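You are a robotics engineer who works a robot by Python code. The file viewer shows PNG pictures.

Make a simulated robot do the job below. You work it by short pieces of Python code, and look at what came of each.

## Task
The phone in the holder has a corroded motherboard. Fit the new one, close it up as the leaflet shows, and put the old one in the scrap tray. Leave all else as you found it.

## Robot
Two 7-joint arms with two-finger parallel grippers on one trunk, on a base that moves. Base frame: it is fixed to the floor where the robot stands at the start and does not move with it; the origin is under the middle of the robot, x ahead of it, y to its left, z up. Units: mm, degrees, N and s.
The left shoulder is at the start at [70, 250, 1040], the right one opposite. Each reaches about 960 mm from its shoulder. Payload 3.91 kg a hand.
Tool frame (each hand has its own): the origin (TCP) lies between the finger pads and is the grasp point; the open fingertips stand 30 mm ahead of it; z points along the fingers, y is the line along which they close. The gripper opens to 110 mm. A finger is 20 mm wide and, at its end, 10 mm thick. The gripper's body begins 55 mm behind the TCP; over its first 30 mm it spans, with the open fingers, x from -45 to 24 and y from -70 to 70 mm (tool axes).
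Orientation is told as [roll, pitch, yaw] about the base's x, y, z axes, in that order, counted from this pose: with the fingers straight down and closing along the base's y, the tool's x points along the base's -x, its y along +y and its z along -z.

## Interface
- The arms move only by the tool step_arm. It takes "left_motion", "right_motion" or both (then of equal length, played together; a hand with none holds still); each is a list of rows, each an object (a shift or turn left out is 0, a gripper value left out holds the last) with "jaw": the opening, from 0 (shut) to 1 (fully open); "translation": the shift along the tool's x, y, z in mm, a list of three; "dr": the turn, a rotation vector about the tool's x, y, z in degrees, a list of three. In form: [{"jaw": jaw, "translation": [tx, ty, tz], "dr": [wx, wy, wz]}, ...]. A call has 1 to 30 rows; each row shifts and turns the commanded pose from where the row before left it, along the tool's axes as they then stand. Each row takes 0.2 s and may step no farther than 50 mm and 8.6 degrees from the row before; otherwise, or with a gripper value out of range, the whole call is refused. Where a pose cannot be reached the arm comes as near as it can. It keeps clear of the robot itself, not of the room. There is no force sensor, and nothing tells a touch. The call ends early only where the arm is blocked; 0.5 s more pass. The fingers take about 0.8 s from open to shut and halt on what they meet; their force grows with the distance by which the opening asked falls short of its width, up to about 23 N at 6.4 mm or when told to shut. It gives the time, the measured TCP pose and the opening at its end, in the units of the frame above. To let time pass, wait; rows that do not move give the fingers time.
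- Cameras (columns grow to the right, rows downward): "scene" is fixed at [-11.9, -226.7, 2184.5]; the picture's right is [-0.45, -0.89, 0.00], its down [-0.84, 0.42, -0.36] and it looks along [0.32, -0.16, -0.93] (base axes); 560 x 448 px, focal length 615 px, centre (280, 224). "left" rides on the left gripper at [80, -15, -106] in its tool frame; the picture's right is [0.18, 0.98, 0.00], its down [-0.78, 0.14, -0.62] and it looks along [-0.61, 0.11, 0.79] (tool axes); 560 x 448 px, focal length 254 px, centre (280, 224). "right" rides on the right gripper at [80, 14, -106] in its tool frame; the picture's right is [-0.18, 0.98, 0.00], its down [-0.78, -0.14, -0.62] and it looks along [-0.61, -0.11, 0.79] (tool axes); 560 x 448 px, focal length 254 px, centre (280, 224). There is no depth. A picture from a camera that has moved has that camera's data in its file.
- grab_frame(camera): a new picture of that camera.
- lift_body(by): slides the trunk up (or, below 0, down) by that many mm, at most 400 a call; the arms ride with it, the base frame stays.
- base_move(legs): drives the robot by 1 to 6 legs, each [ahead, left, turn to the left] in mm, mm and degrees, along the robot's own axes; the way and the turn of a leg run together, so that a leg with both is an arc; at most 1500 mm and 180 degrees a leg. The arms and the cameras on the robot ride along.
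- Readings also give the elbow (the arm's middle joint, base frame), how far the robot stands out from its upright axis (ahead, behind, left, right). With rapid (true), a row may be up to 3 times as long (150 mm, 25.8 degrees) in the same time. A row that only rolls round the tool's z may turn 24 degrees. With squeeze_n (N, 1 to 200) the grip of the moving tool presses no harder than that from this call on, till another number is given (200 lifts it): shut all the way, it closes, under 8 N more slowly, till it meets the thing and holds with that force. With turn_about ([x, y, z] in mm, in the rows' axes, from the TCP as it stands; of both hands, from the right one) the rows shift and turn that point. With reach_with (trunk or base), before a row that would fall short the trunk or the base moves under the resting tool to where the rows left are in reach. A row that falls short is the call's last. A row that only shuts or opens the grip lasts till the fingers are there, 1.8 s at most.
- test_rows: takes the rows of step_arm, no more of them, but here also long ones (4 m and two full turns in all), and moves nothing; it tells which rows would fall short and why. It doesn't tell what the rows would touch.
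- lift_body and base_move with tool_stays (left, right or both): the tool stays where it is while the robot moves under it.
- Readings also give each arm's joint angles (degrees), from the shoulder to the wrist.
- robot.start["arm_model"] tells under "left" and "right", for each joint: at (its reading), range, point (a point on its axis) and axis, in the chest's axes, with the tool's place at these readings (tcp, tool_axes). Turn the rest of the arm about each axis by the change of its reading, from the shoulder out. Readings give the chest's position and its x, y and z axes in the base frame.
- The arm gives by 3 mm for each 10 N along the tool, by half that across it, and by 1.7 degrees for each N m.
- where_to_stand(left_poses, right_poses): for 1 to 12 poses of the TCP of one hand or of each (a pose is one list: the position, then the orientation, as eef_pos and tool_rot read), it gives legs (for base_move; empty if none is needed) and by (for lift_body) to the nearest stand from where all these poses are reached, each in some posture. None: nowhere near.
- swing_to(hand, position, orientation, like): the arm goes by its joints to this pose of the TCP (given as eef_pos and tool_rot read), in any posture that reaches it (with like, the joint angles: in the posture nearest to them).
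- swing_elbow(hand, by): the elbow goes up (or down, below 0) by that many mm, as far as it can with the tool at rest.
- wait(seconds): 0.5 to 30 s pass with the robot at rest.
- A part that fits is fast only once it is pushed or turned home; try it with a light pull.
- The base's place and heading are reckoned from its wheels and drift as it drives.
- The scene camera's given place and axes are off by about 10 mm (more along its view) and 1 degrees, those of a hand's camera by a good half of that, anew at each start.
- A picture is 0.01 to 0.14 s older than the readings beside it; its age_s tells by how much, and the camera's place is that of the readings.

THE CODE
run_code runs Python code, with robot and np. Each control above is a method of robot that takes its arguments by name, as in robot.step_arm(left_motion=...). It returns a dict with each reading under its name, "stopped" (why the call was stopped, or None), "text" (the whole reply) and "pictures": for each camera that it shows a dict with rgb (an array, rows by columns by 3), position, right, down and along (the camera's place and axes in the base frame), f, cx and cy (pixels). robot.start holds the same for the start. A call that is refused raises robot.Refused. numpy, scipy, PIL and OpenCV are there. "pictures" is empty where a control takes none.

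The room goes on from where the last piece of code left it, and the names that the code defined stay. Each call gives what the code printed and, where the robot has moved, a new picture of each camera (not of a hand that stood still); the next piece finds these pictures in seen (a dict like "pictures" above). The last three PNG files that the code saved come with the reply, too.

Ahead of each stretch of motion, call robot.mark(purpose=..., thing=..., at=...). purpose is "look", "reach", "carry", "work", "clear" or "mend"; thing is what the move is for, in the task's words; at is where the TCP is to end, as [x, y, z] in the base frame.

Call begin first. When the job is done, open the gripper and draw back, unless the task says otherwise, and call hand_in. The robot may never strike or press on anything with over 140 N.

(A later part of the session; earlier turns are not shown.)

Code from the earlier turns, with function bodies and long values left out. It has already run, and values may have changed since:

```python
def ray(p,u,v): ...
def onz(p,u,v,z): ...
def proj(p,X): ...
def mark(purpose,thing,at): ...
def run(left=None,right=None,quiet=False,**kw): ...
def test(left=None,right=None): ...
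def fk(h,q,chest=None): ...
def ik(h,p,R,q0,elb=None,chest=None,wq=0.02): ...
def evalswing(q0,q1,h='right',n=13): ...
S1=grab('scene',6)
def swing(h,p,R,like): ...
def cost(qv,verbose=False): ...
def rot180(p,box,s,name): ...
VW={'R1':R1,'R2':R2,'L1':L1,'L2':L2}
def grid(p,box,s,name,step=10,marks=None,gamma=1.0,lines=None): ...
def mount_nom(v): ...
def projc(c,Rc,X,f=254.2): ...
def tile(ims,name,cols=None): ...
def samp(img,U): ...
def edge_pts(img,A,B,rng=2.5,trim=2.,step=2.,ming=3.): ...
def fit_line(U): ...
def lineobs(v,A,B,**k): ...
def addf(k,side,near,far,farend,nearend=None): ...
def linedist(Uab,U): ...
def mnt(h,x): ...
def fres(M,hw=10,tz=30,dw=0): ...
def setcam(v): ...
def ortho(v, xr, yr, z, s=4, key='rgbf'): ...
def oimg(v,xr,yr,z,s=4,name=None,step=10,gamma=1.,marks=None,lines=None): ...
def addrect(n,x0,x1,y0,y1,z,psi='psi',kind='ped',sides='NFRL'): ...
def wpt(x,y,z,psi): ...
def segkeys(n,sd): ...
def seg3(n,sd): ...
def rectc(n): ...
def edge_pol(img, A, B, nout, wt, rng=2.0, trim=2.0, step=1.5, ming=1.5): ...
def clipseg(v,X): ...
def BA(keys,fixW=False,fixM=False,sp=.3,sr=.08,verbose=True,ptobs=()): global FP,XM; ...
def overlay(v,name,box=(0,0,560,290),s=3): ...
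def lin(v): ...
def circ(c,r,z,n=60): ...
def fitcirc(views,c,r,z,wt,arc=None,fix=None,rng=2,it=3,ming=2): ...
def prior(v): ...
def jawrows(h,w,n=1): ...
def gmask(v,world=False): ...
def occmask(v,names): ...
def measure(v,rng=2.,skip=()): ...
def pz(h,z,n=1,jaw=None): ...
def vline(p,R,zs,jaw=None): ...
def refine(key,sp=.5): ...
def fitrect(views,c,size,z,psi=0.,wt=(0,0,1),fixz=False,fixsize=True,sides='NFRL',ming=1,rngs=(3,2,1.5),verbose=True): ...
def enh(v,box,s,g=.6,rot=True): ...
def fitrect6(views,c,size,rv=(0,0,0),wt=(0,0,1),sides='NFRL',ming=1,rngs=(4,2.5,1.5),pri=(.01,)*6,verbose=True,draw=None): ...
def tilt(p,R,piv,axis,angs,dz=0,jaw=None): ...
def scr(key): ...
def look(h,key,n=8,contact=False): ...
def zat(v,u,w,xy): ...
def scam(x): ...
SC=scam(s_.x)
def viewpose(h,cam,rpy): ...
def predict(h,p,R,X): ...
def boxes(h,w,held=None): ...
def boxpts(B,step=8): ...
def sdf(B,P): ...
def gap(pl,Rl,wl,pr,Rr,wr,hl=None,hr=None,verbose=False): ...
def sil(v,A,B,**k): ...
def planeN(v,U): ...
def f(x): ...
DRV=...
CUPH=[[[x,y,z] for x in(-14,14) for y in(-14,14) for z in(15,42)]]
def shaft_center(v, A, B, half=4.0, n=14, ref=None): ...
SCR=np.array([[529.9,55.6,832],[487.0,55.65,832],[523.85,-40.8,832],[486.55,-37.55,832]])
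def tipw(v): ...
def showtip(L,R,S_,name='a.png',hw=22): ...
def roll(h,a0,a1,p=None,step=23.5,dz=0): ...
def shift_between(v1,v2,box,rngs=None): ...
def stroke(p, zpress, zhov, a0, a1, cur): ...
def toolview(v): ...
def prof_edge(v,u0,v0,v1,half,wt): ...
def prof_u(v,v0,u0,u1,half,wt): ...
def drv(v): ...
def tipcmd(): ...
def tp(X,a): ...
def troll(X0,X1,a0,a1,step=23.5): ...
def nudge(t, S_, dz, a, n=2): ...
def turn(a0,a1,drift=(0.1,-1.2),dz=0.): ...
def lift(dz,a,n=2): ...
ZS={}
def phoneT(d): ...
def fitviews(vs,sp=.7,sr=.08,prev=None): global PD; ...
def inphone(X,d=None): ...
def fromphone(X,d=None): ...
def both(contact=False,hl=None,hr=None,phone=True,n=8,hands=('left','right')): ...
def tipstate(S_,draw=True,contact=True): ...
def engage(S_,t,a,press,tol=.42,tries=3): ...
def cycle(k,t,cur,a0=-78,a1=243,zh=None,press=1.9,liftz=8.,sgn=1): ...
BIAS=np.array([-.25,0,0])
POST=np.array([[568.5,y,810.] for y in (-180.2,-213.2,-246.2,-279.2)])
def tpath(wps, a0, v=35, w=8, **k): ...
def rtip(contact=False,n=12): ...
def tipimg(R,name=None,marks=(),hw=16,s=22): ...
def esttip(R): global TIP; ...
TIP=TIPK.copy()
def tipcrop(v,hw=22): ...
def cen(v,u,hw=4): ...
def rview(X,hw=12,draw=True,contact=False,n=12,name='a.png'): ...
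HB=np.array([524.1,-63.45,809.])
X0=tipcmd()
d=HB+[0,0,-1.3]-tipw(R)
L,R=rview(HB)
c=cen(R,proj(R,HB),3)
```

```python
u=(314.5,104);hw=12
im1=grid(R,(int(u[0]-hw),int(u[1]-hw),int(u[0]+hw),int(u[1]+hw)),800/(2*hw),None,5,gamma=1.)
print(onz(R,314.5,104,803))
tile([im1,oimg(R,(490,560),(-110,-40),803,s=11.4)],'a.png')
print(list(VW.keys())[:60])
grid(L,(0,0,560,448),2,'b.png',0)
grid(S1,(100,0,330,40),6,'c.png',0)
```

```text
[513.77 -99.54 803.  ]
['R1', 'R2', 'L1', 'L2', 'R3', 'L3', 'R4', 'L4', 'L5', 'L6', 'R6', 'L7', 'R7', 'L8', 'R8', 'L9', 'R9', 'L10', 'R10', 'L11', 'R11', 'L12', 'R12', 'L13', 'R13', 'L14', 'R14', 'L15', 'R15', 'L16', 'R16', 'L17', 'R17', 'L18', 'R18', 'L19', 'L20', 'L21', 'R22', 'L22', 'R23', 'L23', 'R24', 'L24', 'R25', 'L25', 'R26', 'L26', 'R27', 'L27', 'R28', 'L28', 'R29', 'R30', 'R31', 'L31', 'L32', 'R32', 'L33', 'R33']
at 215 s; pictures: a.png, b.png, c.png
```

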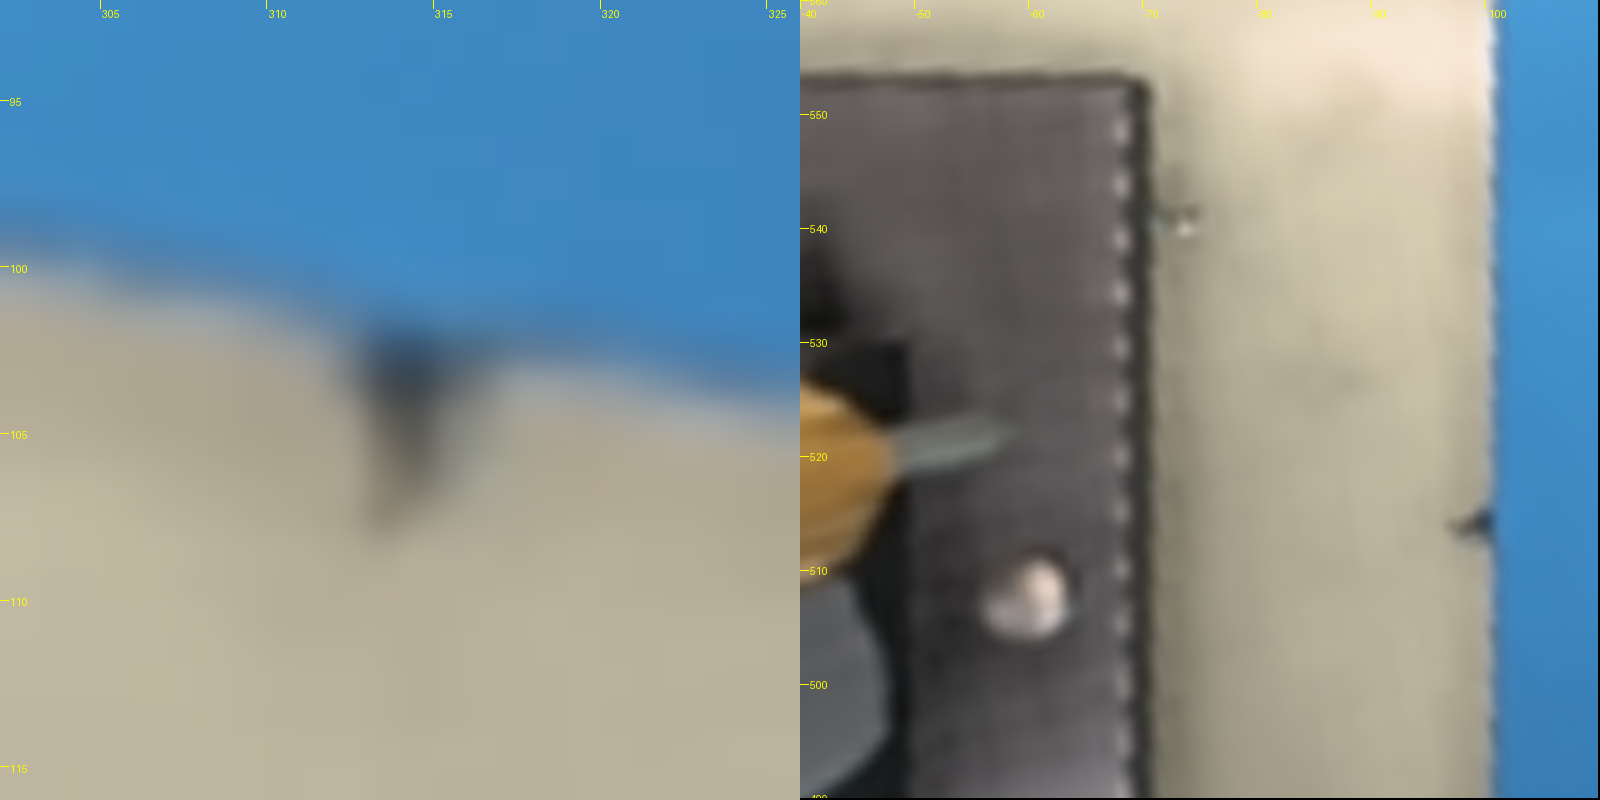

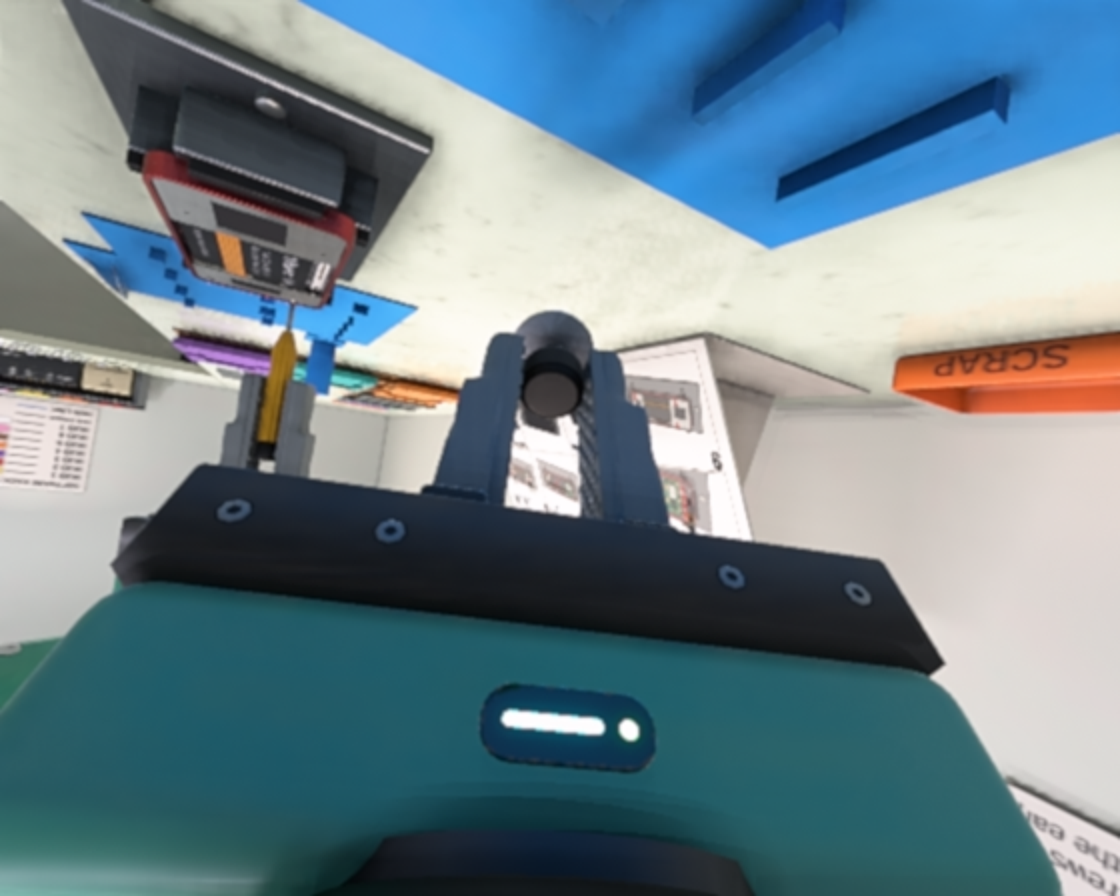

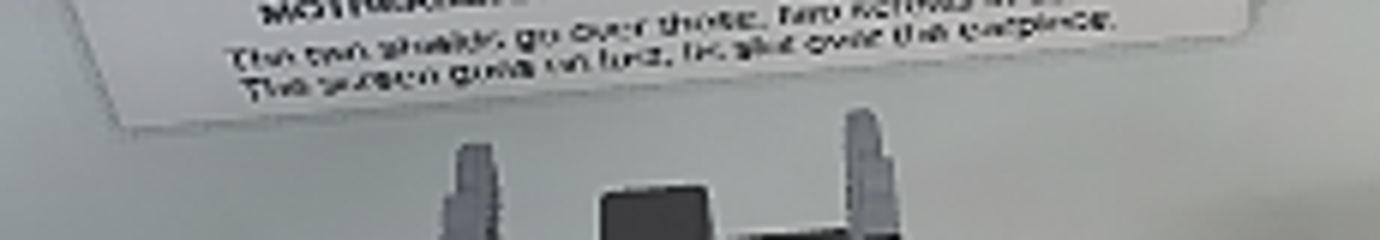

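```python
def onx(v,u,w_,x):
    o,d=ray(v,u,w_);return o+d*(x-o[0])/d[0]
for u in ((120,21),(308,6)): print(onx(SC,*u,1015))
Pc_=(onx(SC,120,21,1015)+onx(SC,308,6,1015))/2+[0,0,120]
cands=[]
for k_,v in VW.items():
    d=Pc_-v['position']
    if d@v['along']>0:
        u=proj(v,Pc_)
        if -60<u[0]<620 and -60<u[1]<500: cands.append((k_,np.round(u)))
print(cands[:20])
st=robot.start['pictures'];print(st.keys())
tile([grid(st[c],(0,0,560,448),1.4,None,0) for c in ('left','right')],'a.png')
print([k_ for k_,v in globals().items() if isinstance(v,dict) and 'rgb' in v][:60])
```

```text
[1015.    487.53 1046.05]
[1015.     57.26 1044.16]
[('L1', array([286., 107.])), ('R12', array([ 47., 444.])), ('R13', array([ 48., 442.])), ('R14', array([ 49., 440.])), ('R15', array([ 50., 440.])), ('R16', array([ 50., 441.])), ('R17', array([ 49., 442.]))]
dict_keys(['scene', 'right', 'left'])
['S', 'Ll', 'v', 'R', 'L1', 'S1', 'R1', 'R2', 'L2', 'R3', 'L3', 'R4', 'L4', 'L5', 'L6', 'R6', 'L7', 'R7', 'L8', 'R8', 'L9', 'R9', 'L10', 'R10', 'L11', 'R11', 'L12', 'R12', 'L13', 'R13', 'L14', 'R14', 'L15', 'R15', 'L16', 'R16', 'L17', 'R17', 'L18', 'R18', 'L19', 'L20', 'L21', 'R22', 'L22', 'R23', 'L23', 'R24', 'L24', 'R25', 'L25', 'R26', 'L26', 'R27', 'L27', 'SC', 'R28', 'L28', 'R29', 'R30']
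at 215 s; pictures: a.png
```

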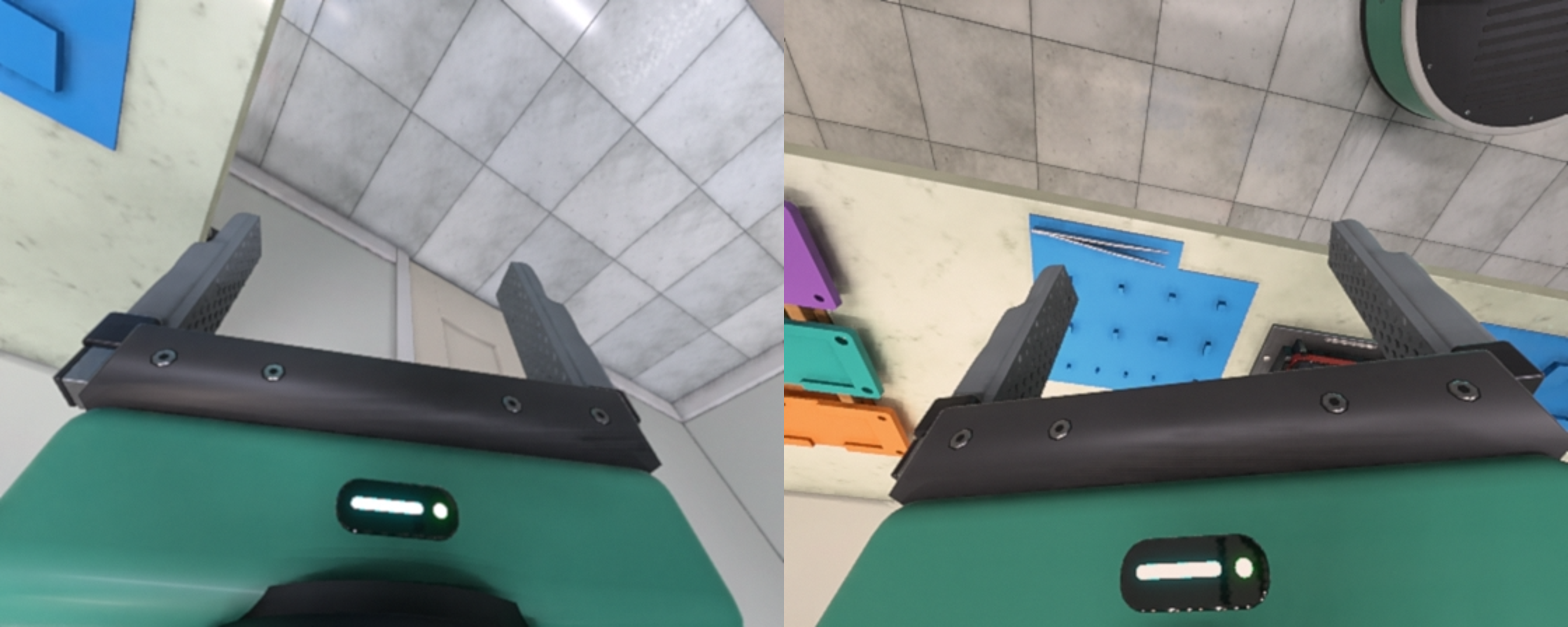

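```python
v=VW['L1']
im=grid(v,(150,20,430,190),5,None,0).rotate(180);im.save('a.png')
```

```text
at 215 s; pictures: a.png
```

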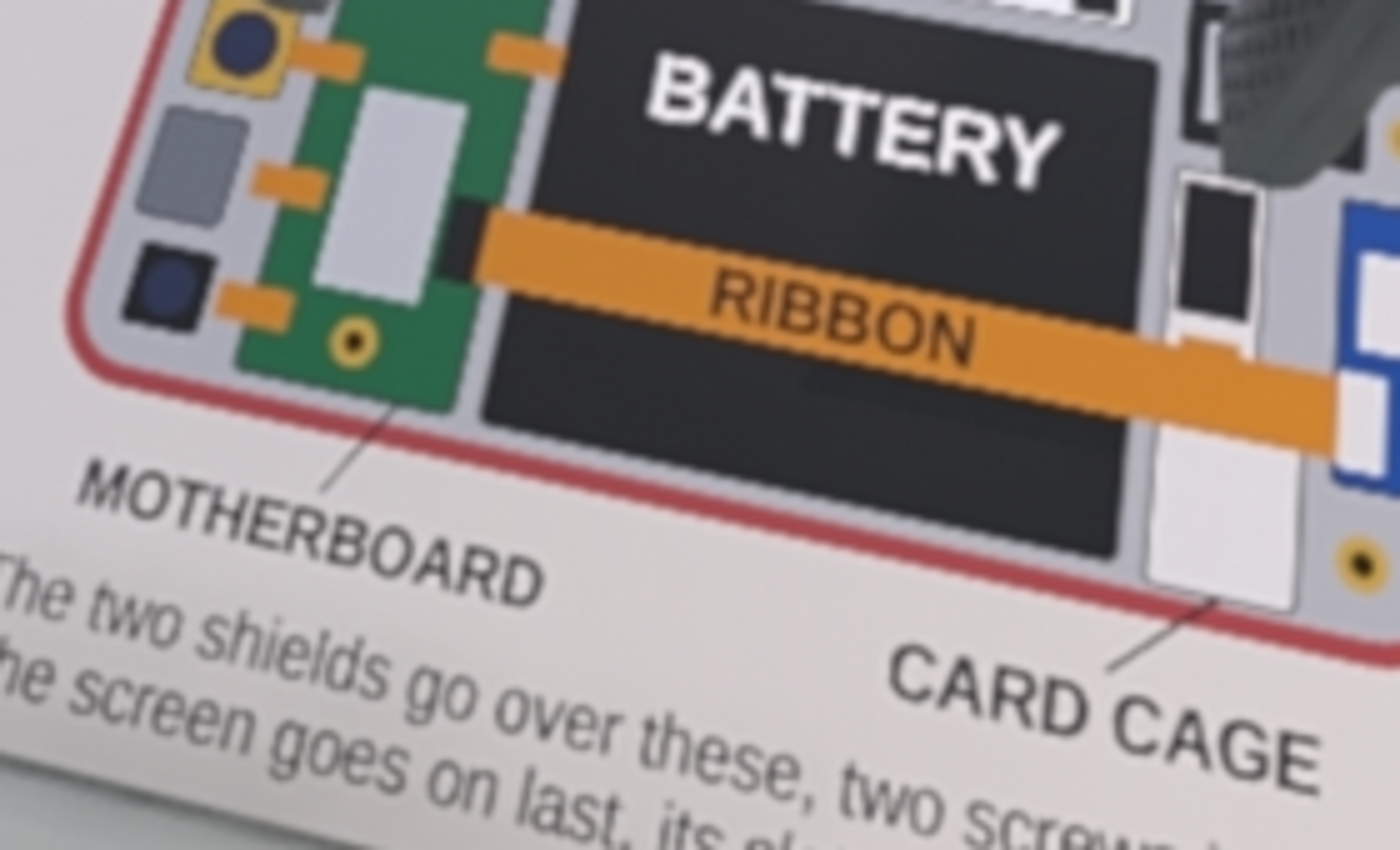

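```python
tile([grid(VW[k_],(0,0,560,448),1.42,None,0) for k_ in ('R1','R2')],'a.png')
tile([grid(VW[k_],(0,0,560,448),1.42,None,0) for k_ in ('L1','L2')],'b.png')
```

```text
at 215 s; pictures: a.png, b.png
```

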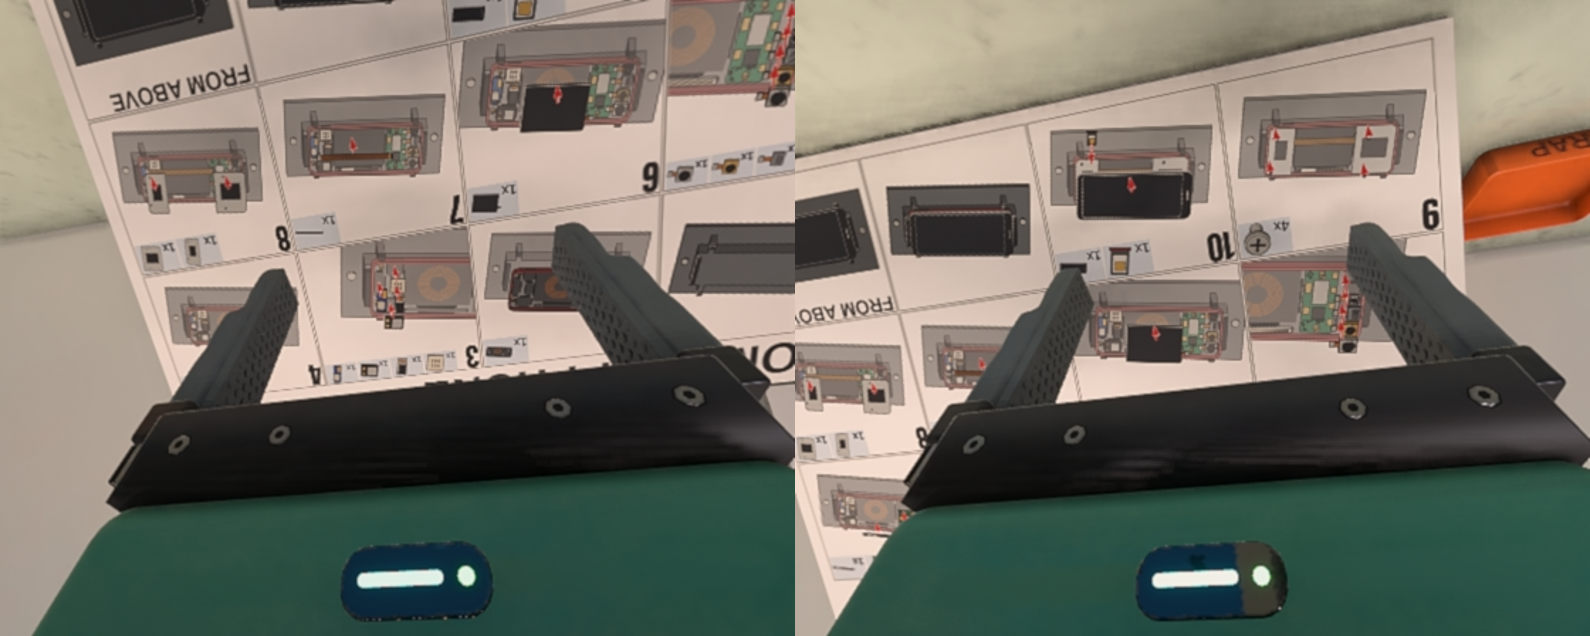

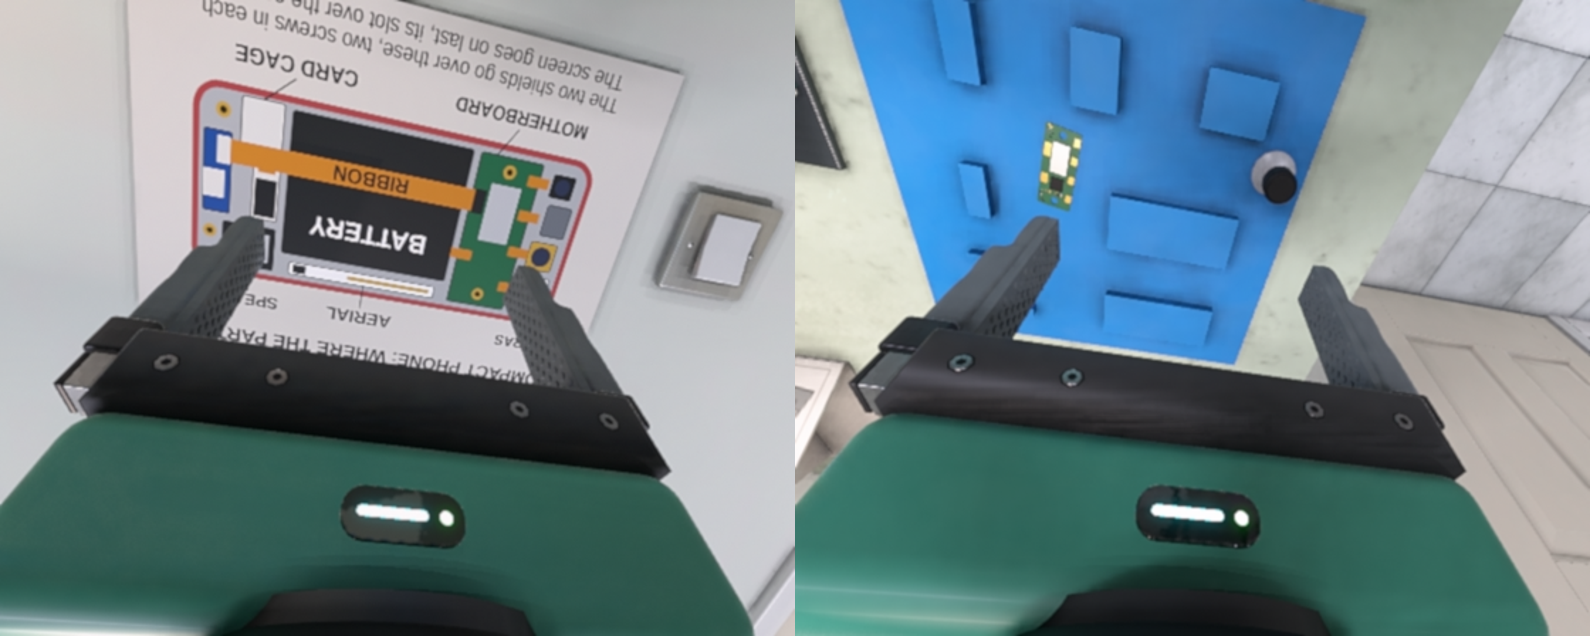

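```python
SB_LIE=np.array([514.,-99.5,803.]);SA_LIE=np.array([540.3,-73.5,803.])
k=2;S_=SCR[2].copy()
mark('reach','screw of the right shield (far)',S_+[0,0,94])
off=tipcmd()-tipw(R);print(off)
Xh=fromphone(S_)+BIAS+[0,0,4.]+off
X0=tipcmd()
rows=tpath([(X0+[0,0,28],75),(Xh+[0,0,5],45),(Xh+[0,0,1],36)],110,v=14,w=8.4,blend=8)
rows+=troll(Xh+[0,0,1],Xh,36,-82)
print(len(rows));test(right=rows)
run(right=rows)
L,R,t=tipstate(S_,contact=False)
```

```text
[1.06 2.06 3.14]
16
every row is in reach
right p [523.12 -38.46 925.  ] rpy [  0.3  -0.2 -82.4] w 12.8 err [-1.16 -1.91 -3.74] [-0.16 -0.32 -0.4 ] q [ 88.  25. -99. 106.  85. -81. 164.] e [ 440. -395. 1177.]
chest [   7.04    4.54 1191.6 ] t 219.1
tip [524.16 -40.28 834.94] off [0.13 0.55 3.84] trk [-0.75 -1.2  -3.3 ] TIP [-2.5   0.33] phone [-0.12  0.06  0.16] q7 163.7
at 219 s; pictures: scene, right, a.png
```

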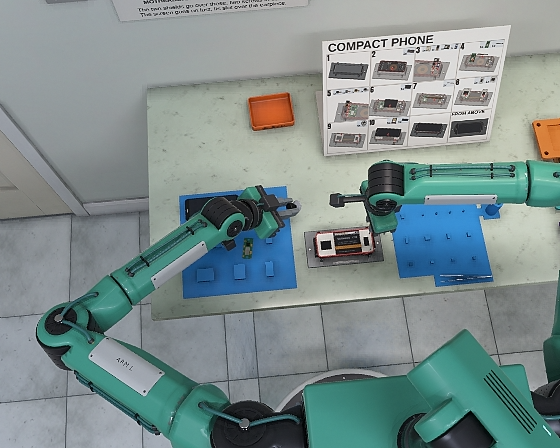

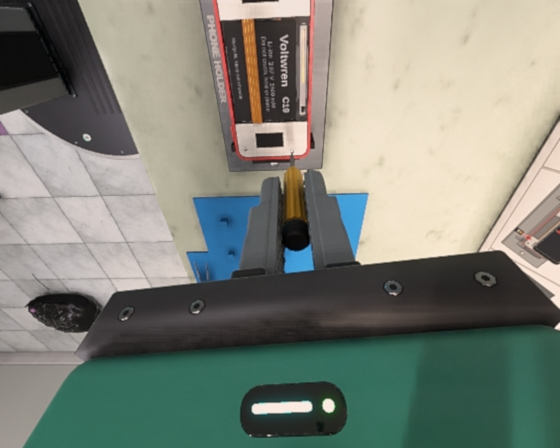

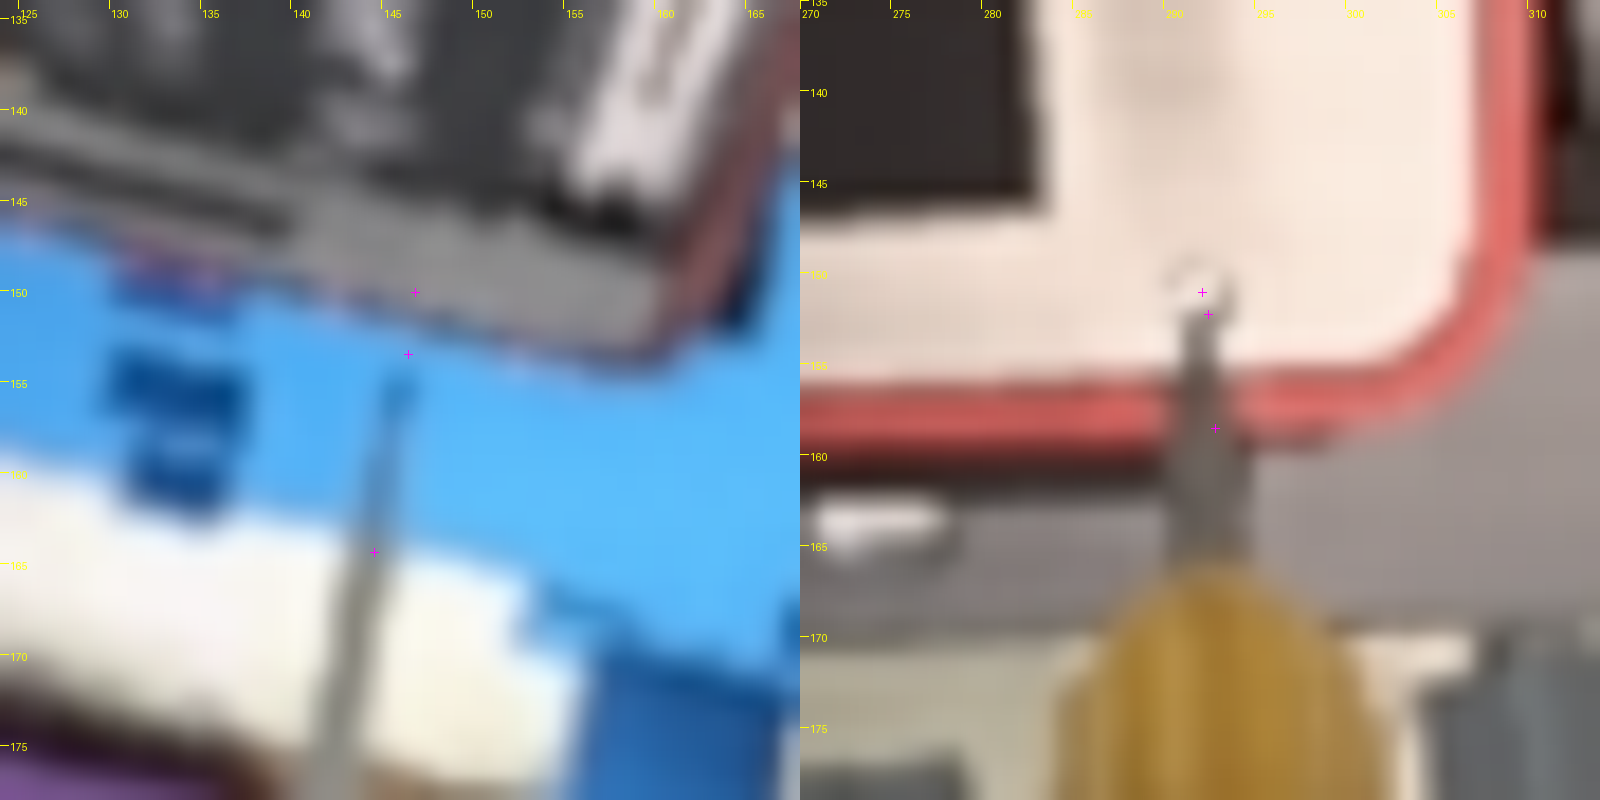

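```python
def esttip(R):
    global TIP
    d=drv(R);xs=-(d['sh']-153.24)/1.25*102/93.5;xc=-(d['cone']-164.09)/1.34*102/70
    x=.5*(xs+xc) if abs(xs-xc)<.45 else (xs if abs(xs-TIP[0])<abs(xc-TIP[0]) else xc)
    if abs(x-TIP[0])<.9: TIP=np.array([x,-.12,90.5])
    return TIP
TIP[1]=-.12
L,R,t=tipstate(S_,contact=False,draw=False)
mark('work','screw of the right shield (far)',S_+[0,0,90.5])
L,R,t=cycle(2,t,-82,a0=-82,a1=238,press=2.3,liftz=7.)
```

```text
tip [523.72 -40.34 834.93] off [-0.31  0.49  3.83] trk [-0.75 -1.2  -3.3 ] TIP [-2.5  -0.12] phone [-0.12  0.06  0.16] q7 163.7
tip [523.99 -41.37 830.31] off [-0.04 -0.54 -0.79] trk [-0.48 -1.81 -1.8 ] TIP [-2.46 -0.12] phone [-0.1   0.01  0.18] q7 163.4
tip [523.79 -41.28 830.54] off [-0.24 -0.45 -0.56] trk [-0.25 -1.56 -1.86] TIP [-2.68 -0.12] phone [ 0.08 -0.05  0.31] q7 -157.2
   z 830.31 -> 830.54 in
tip [523.68 -41.53 835.17] off [-0.35 -0.7   4.07] trk [-0.52 -1.94 -4.23] TIP [-2.62 -0.12] phone [ 0.   -0.11  0.26] q7 -156.9
at 224 s; pictures: scene, right, a.png
```

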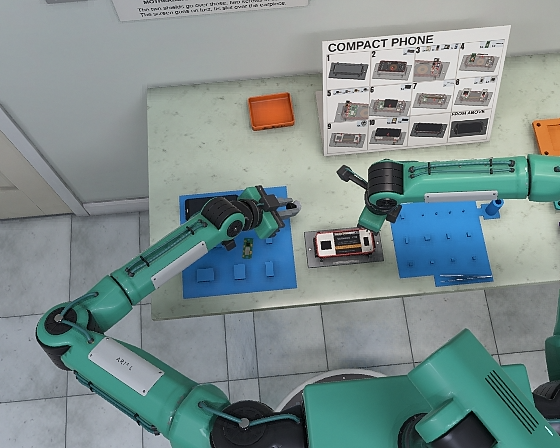

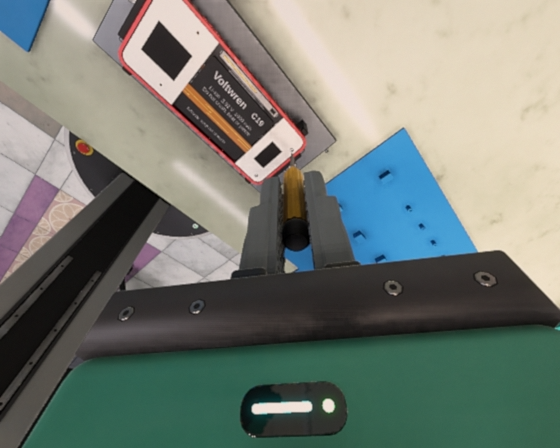

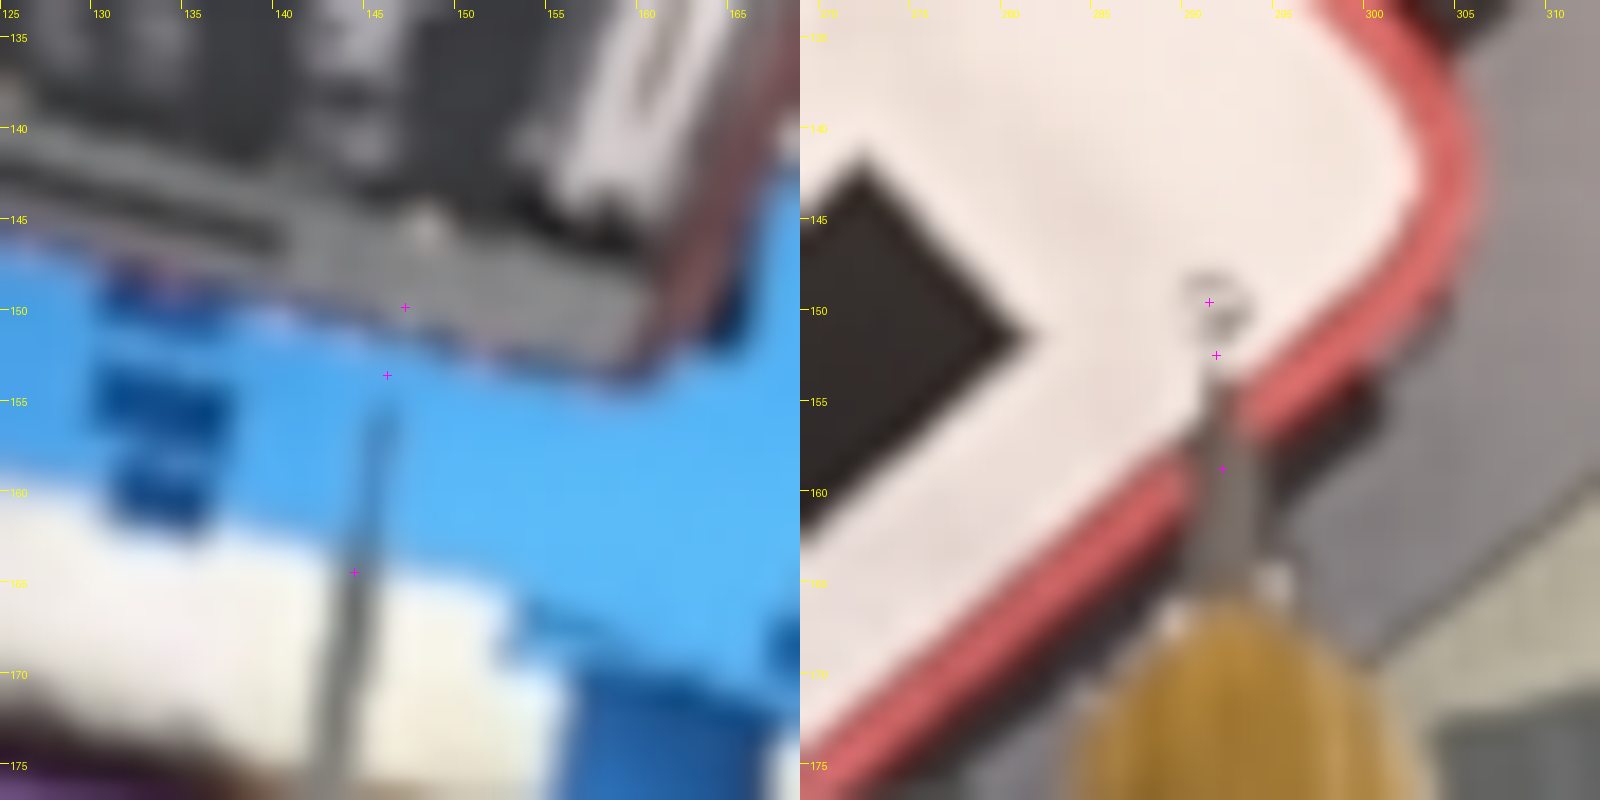

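```python
SCR[2]=np.array([523.95,-41.15,830.4]);BIAS=np.array([-.1,0.1,0])
for i in range(2):
    L,R,t=cycle(2,t,238,a0=-82,a1=238,press=2.3,liftz=7.)
print(ZS)
```

```text
tip [523.9  -41.07 834.23] off [-0.05  0.08  3.69] trk [-0.45 -1.87 -3.34] TIP [-2.65 -0.12] phone [ 0.02 -0.05  0.27] q7 162.9
tip [523.47 -41.48 830.87] off [-0.48 -0.33  0.33] trk [-0.83 -2.36 -0.71] TIP [-2.53 -0.12] phone [0.02 0.02 0.25] q7 162.9
tip [524.18 -41.28 830.08] off [ 0.23 -0.13 -0.46] trk [-0.91 -2.53 -1.5 ] TIP [-2.68 -0.12] phone [-0.01 -0.01  0.24] q7 162.7
tip [526.1  -40.11 829.85] off [ 2.15  1.04 -0.69] trk [ 1.14 -1.1  -2.03] TIP [-3.22 -0.12] phone [-0.   -0.15  0.08] q7 -156.9
   z 830.08 -> 829.85 OUT
tip [524.35 -40.92 835.34] off [0.4  0.23 4.8 ] trk [-0.95 -2.12 -3.54] TIP [-2.99 -0.12] phone [-0.15 -0.16  0.  ] q7 -156.6
tip [524.51 -41.35 832.34] off [ 0.56 -0.2   2.99] trk [-0.29 -2.27 -3.36] TIP [-3.05 -0.12] phone [-0.08 -0.05 -0.05] q7 163.2
tip [523.83 -40.92 830.31] off [-0.12  0.23  0.96] trk [-0.26 -2.01 -0.1 ] TIP [-3.06 -0.12] phone [-0.11  0.05  0.03] q7 163.2
tip [523.73 -41.2  830.78] off [-0.22 -0.05  1.43] trk [-0.43 -2.39  0.08] TIP [-2.92 -0.12] phone [-0.18  0.06  0.09] q7 -156.5
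   z 830.31 -> 830.78 in
tip [523.86 -41.22 834.32] off [-0.09 -0.07  4.97] trk [-0.39 -2.52 -3.39] TIP [-2.87 -0.12] phone [-0.16  0.    0.02] q7 -156.5
{0: np.float64(832.9502479073906), 1: np.float64(832.0267835375399), 2: np.float64(830.7845630434114)}
at 241 s; pictures: scene, a.png
```

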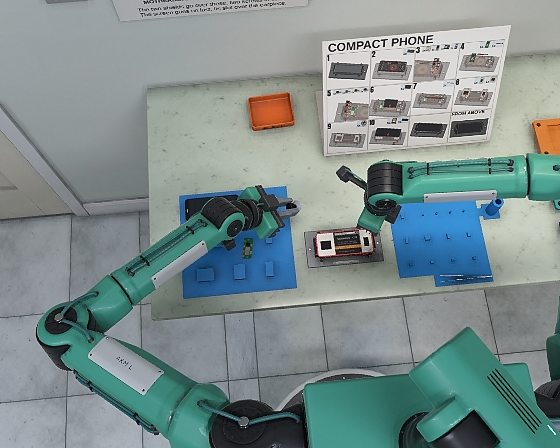

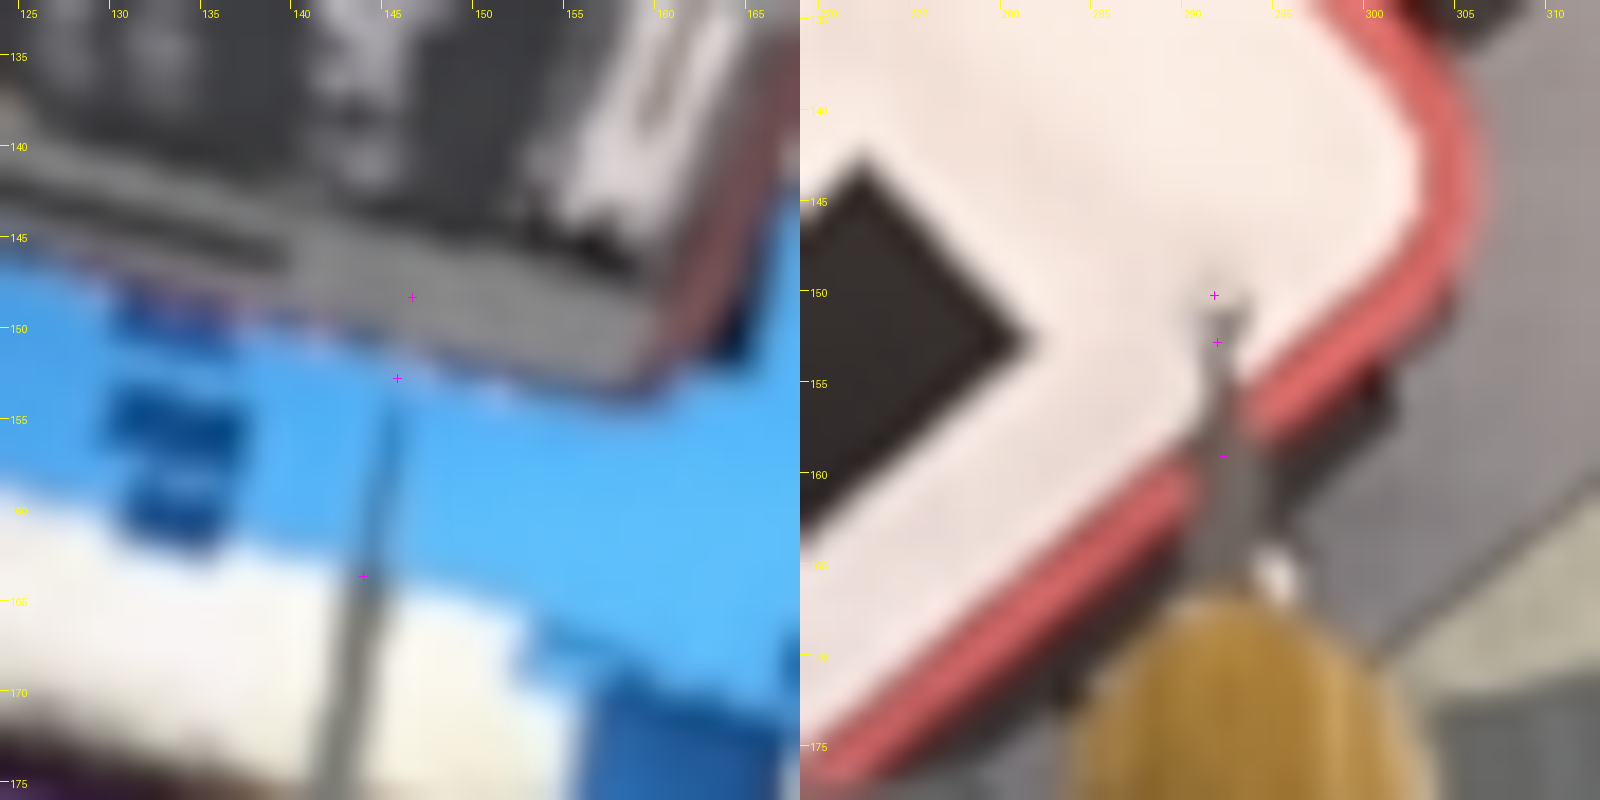

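```python
L,R,t=cycle(2,t,238,a0=-82,a1=238,press=2.9,liftz=7.5)
print(ZS)
```

```text
tip [524.18 -41.37 832.8 ] off [ 0.23 -0.22  2.01] trk [-0.08 -2.7  -4.17] TIP [-2.88 -0.12] phone [-0.15  0.13 -0.01] q7 163.1
tip [523.21 -40.33 831.36] off [-0.74  0.82  0.57] trk [-0.75 -1.92 -0.7 ] TIP [-2.89 -0.12] phone [-0.21  0.19  0.02] q7 163.1
tip [523.38 -40.53 831.35] off [-0.57  0.62  0.56] trk [-1.63 -0.99 -0.71] TIP [-2.89 -0.12] phone [-0.17  0.07  0.04] q7 162.7
tip [523.58 -40.82 831.7 ] off [-0.37  0.33  0.91] trk [-1.38 -1.31 -0.66] TIP [-2.85 -0.12] phone [-0.12  0.08  0.07] q7 -157.1
   z 831.35 -> 831.70 in
tip [523.74 -41.37 835.31] off [-0.21 -0.22  4.53] trk [-1.3  -1.94 -4.55] TIP [-2.8  -0.12] phone [-0.15  0.04  0.05] q7 -156.8
{0: np.float64(832.9502479073906), 1: np.float64(832.0267835375399), 2: np.float64(831.6971782300741)}
at 250 s; pictures: scene, a.png
```

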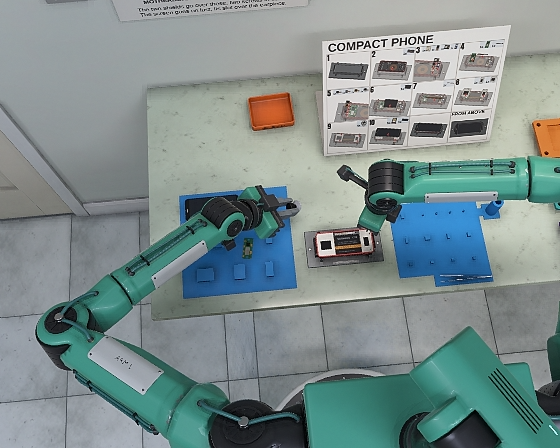

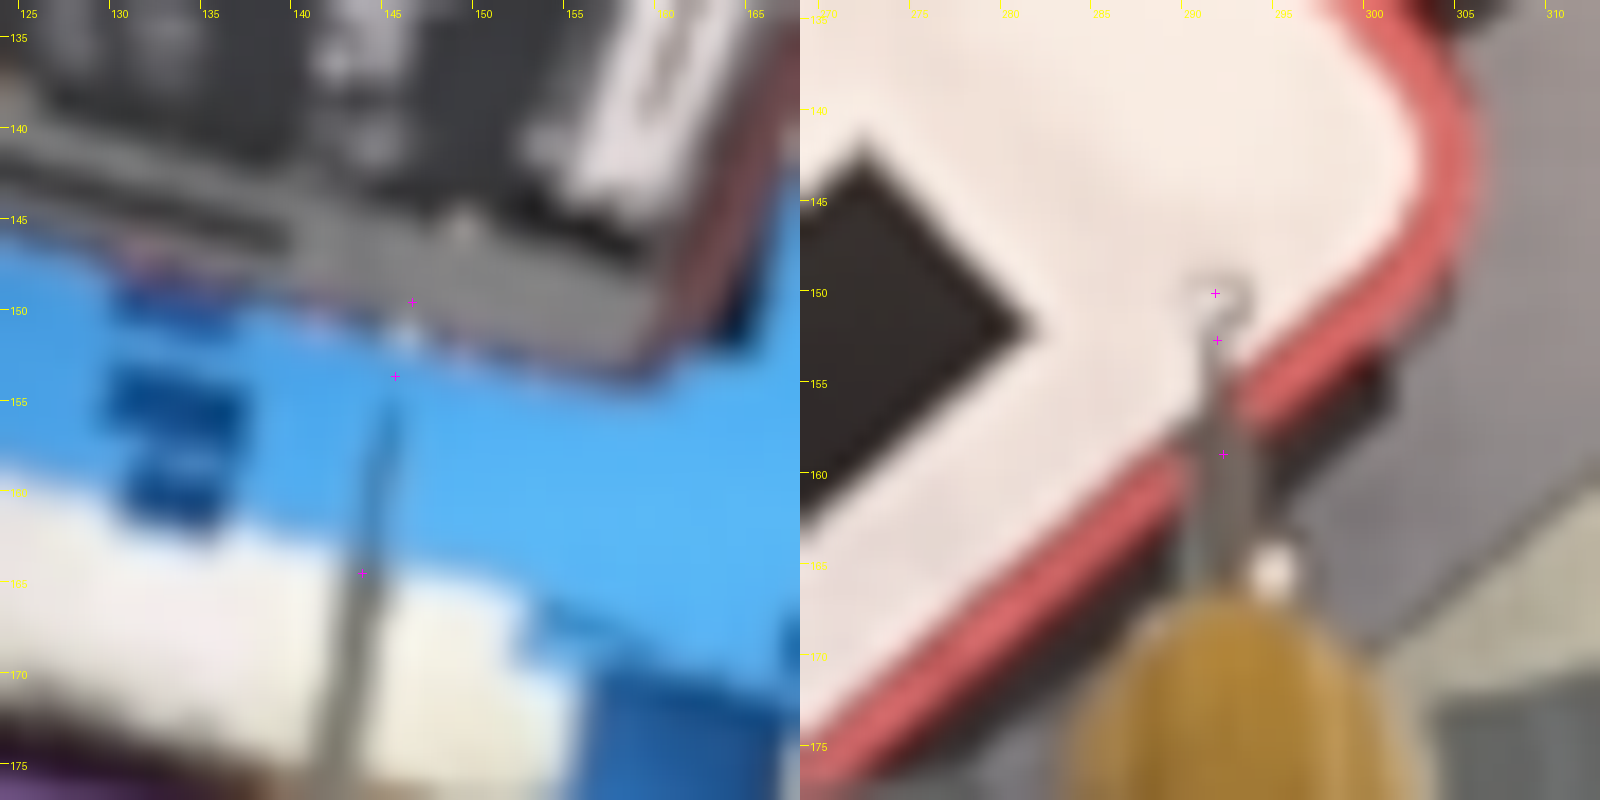

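```python
ZS[2]=831.2
L,R,t=cycle(2,t,238,a0=-82,a1=205,press=2.7,liftz=8.5)
print(ZS)
```

```text
tip [523.67 -41.8  834.71] off [-0.28 -0.65  3.51] trk [-1.04 -2.5  -3.84] TIP [-2.83 -0.12] phone [0.1  0.16 0.21] q7 163.7
tip [523.77 -41.01 831.56] off [-0.18  0.14  0.36] trk [-1.03 -2.47 -0.77] TIP [-2.85 -0.12] phone [0.1  0.11 0.31] q7 163.4
tip [524.1  -40.8  831.37] off [0.15 0.35 0.17] trk [-0.82 -2.34 -1.27] TIP [-2.88 -0.12] phone [0.02 0.03 0.24] q7 -124.5
   z 831.56 -> 831.37 in
tip [524.01 -41.05 835.99] off [0.06 0.1  4.79] trk [-1.   -2.56 -5.14] TIP [-2.85 -0.12] phone [-0.05  0.07  0.24] q7 -124.0
{0: np.float64(832.9502479073906), 1: np.float64(832.0267835375399), 2: np.float64(831.3686014259162)}
at 258 s; pictures: scene, right, a.png
```

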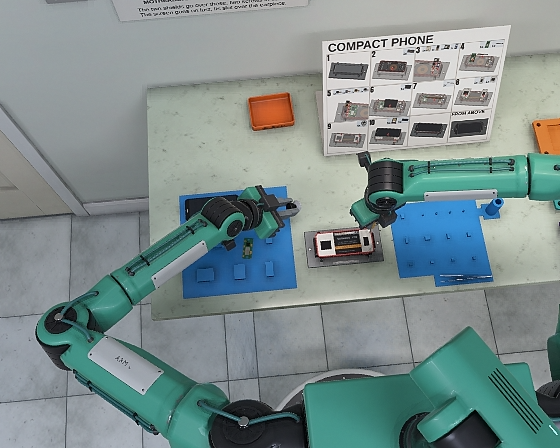

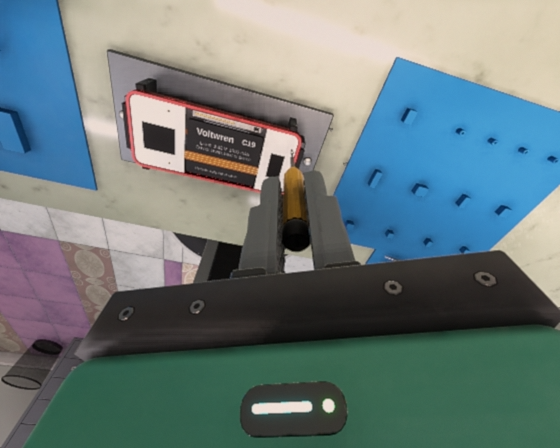

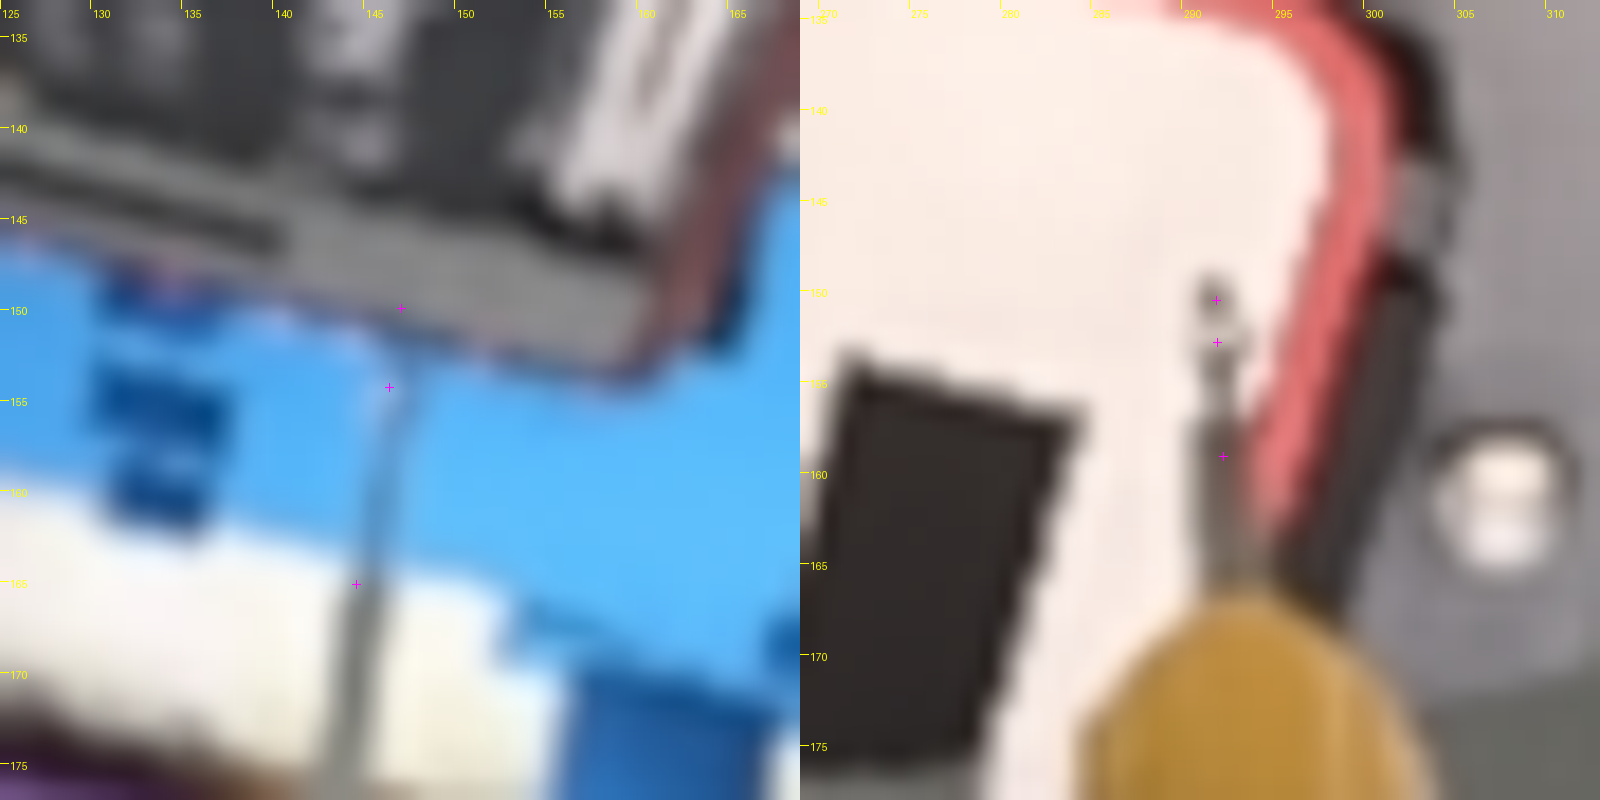

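```python
def smoothrows(pts,n,ramp=4,blend=10):
    P=np.array(pts,float);cs=np.r_[0,np.cumsum(np.linalg.norm(np.diff(P,axis=0),axis=1))];T=cs[-1]
    ws=np.array([min(1,(i+.6)/ramp,(n-i-.5)/ramp) for i in range(n)]);s=np.cumsum(ws)/ws.sum()*T
    pos=lambda t_:np.array([np.interp(t_,cs,P[:,j]) for j in range(3)])
    out=[]
    for t_ in s:
        b=min(blend,t_,T-t_);out.append(np.mean([pos(t_+x*b) for x in np.linspace(-1,1,9)],0))
    return out
off=np.array([1.0,2.0,3.3]);P0=POST[0].copy()
mark('carry','screw of the right shield (far)',P0+[0,0,94])
X0=tipcmd()
pts=smoothrows([X0,X0+[0,0,6.5],np.array([530,-60,841.5])+off,np.array([541,-90,819])+off,np.array([552,-140,818])+off,P0+[0,0,7.5]+off],18,blend=4)
print(np.round(np.array(pts)-off,1))
run(right=[tp(X,205) for X in pts])
L,R=rview(P0,hw=16)
```

```text
[[ 524.2  -40.4  839.5]
 [ 524.5  -41.3  843. ]
 [ 526.2  -47.2  843.3]
 [ 529.1  -56.9  841.9]
 [ 532.3  -66.3  836.8]
 [ 535.5  -75.1  830.2]
 [ 538.7  -83.8  823.6]
 [ 541.7  -93.3  819. ]
 [ 544.2 -104.4  818.7]
 [ 546.6 -115.6  818.5]
 [ 549.1 -126.7  818.3]
 [ 551.6 -137.8  818. ]
 [ 555.5 -148.5  817.9]
 [ 559.8 -159.1  817.8]
 [ 563.6 -168.3  817.6]
 [ 566.3 -174.9  817.6]
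 [ 568.  -178.9  817.5]
 [ 568.5 -180.2  817.5]]
right p [ 570.61 -178.77  907.4 ] rpy [   0.1   -0.1 -155.1] w 12.6 err [-1.52 -1.66 -3.9 ] [-0.13  0.05 -0.1 ] q [  89.   40. -106.  103.   85.  -75. -141.] e [ 391. -490. 1200.]
chest [   6.48    4.32 1209.3 ] t 262.0
tip [ 568.   -180.56  816.83] trk [-1.6  -2.41 -3.97] TIP [-2.74 -0.12 90.5 ]
at 262 s; pictures: scene, right, a.png
```

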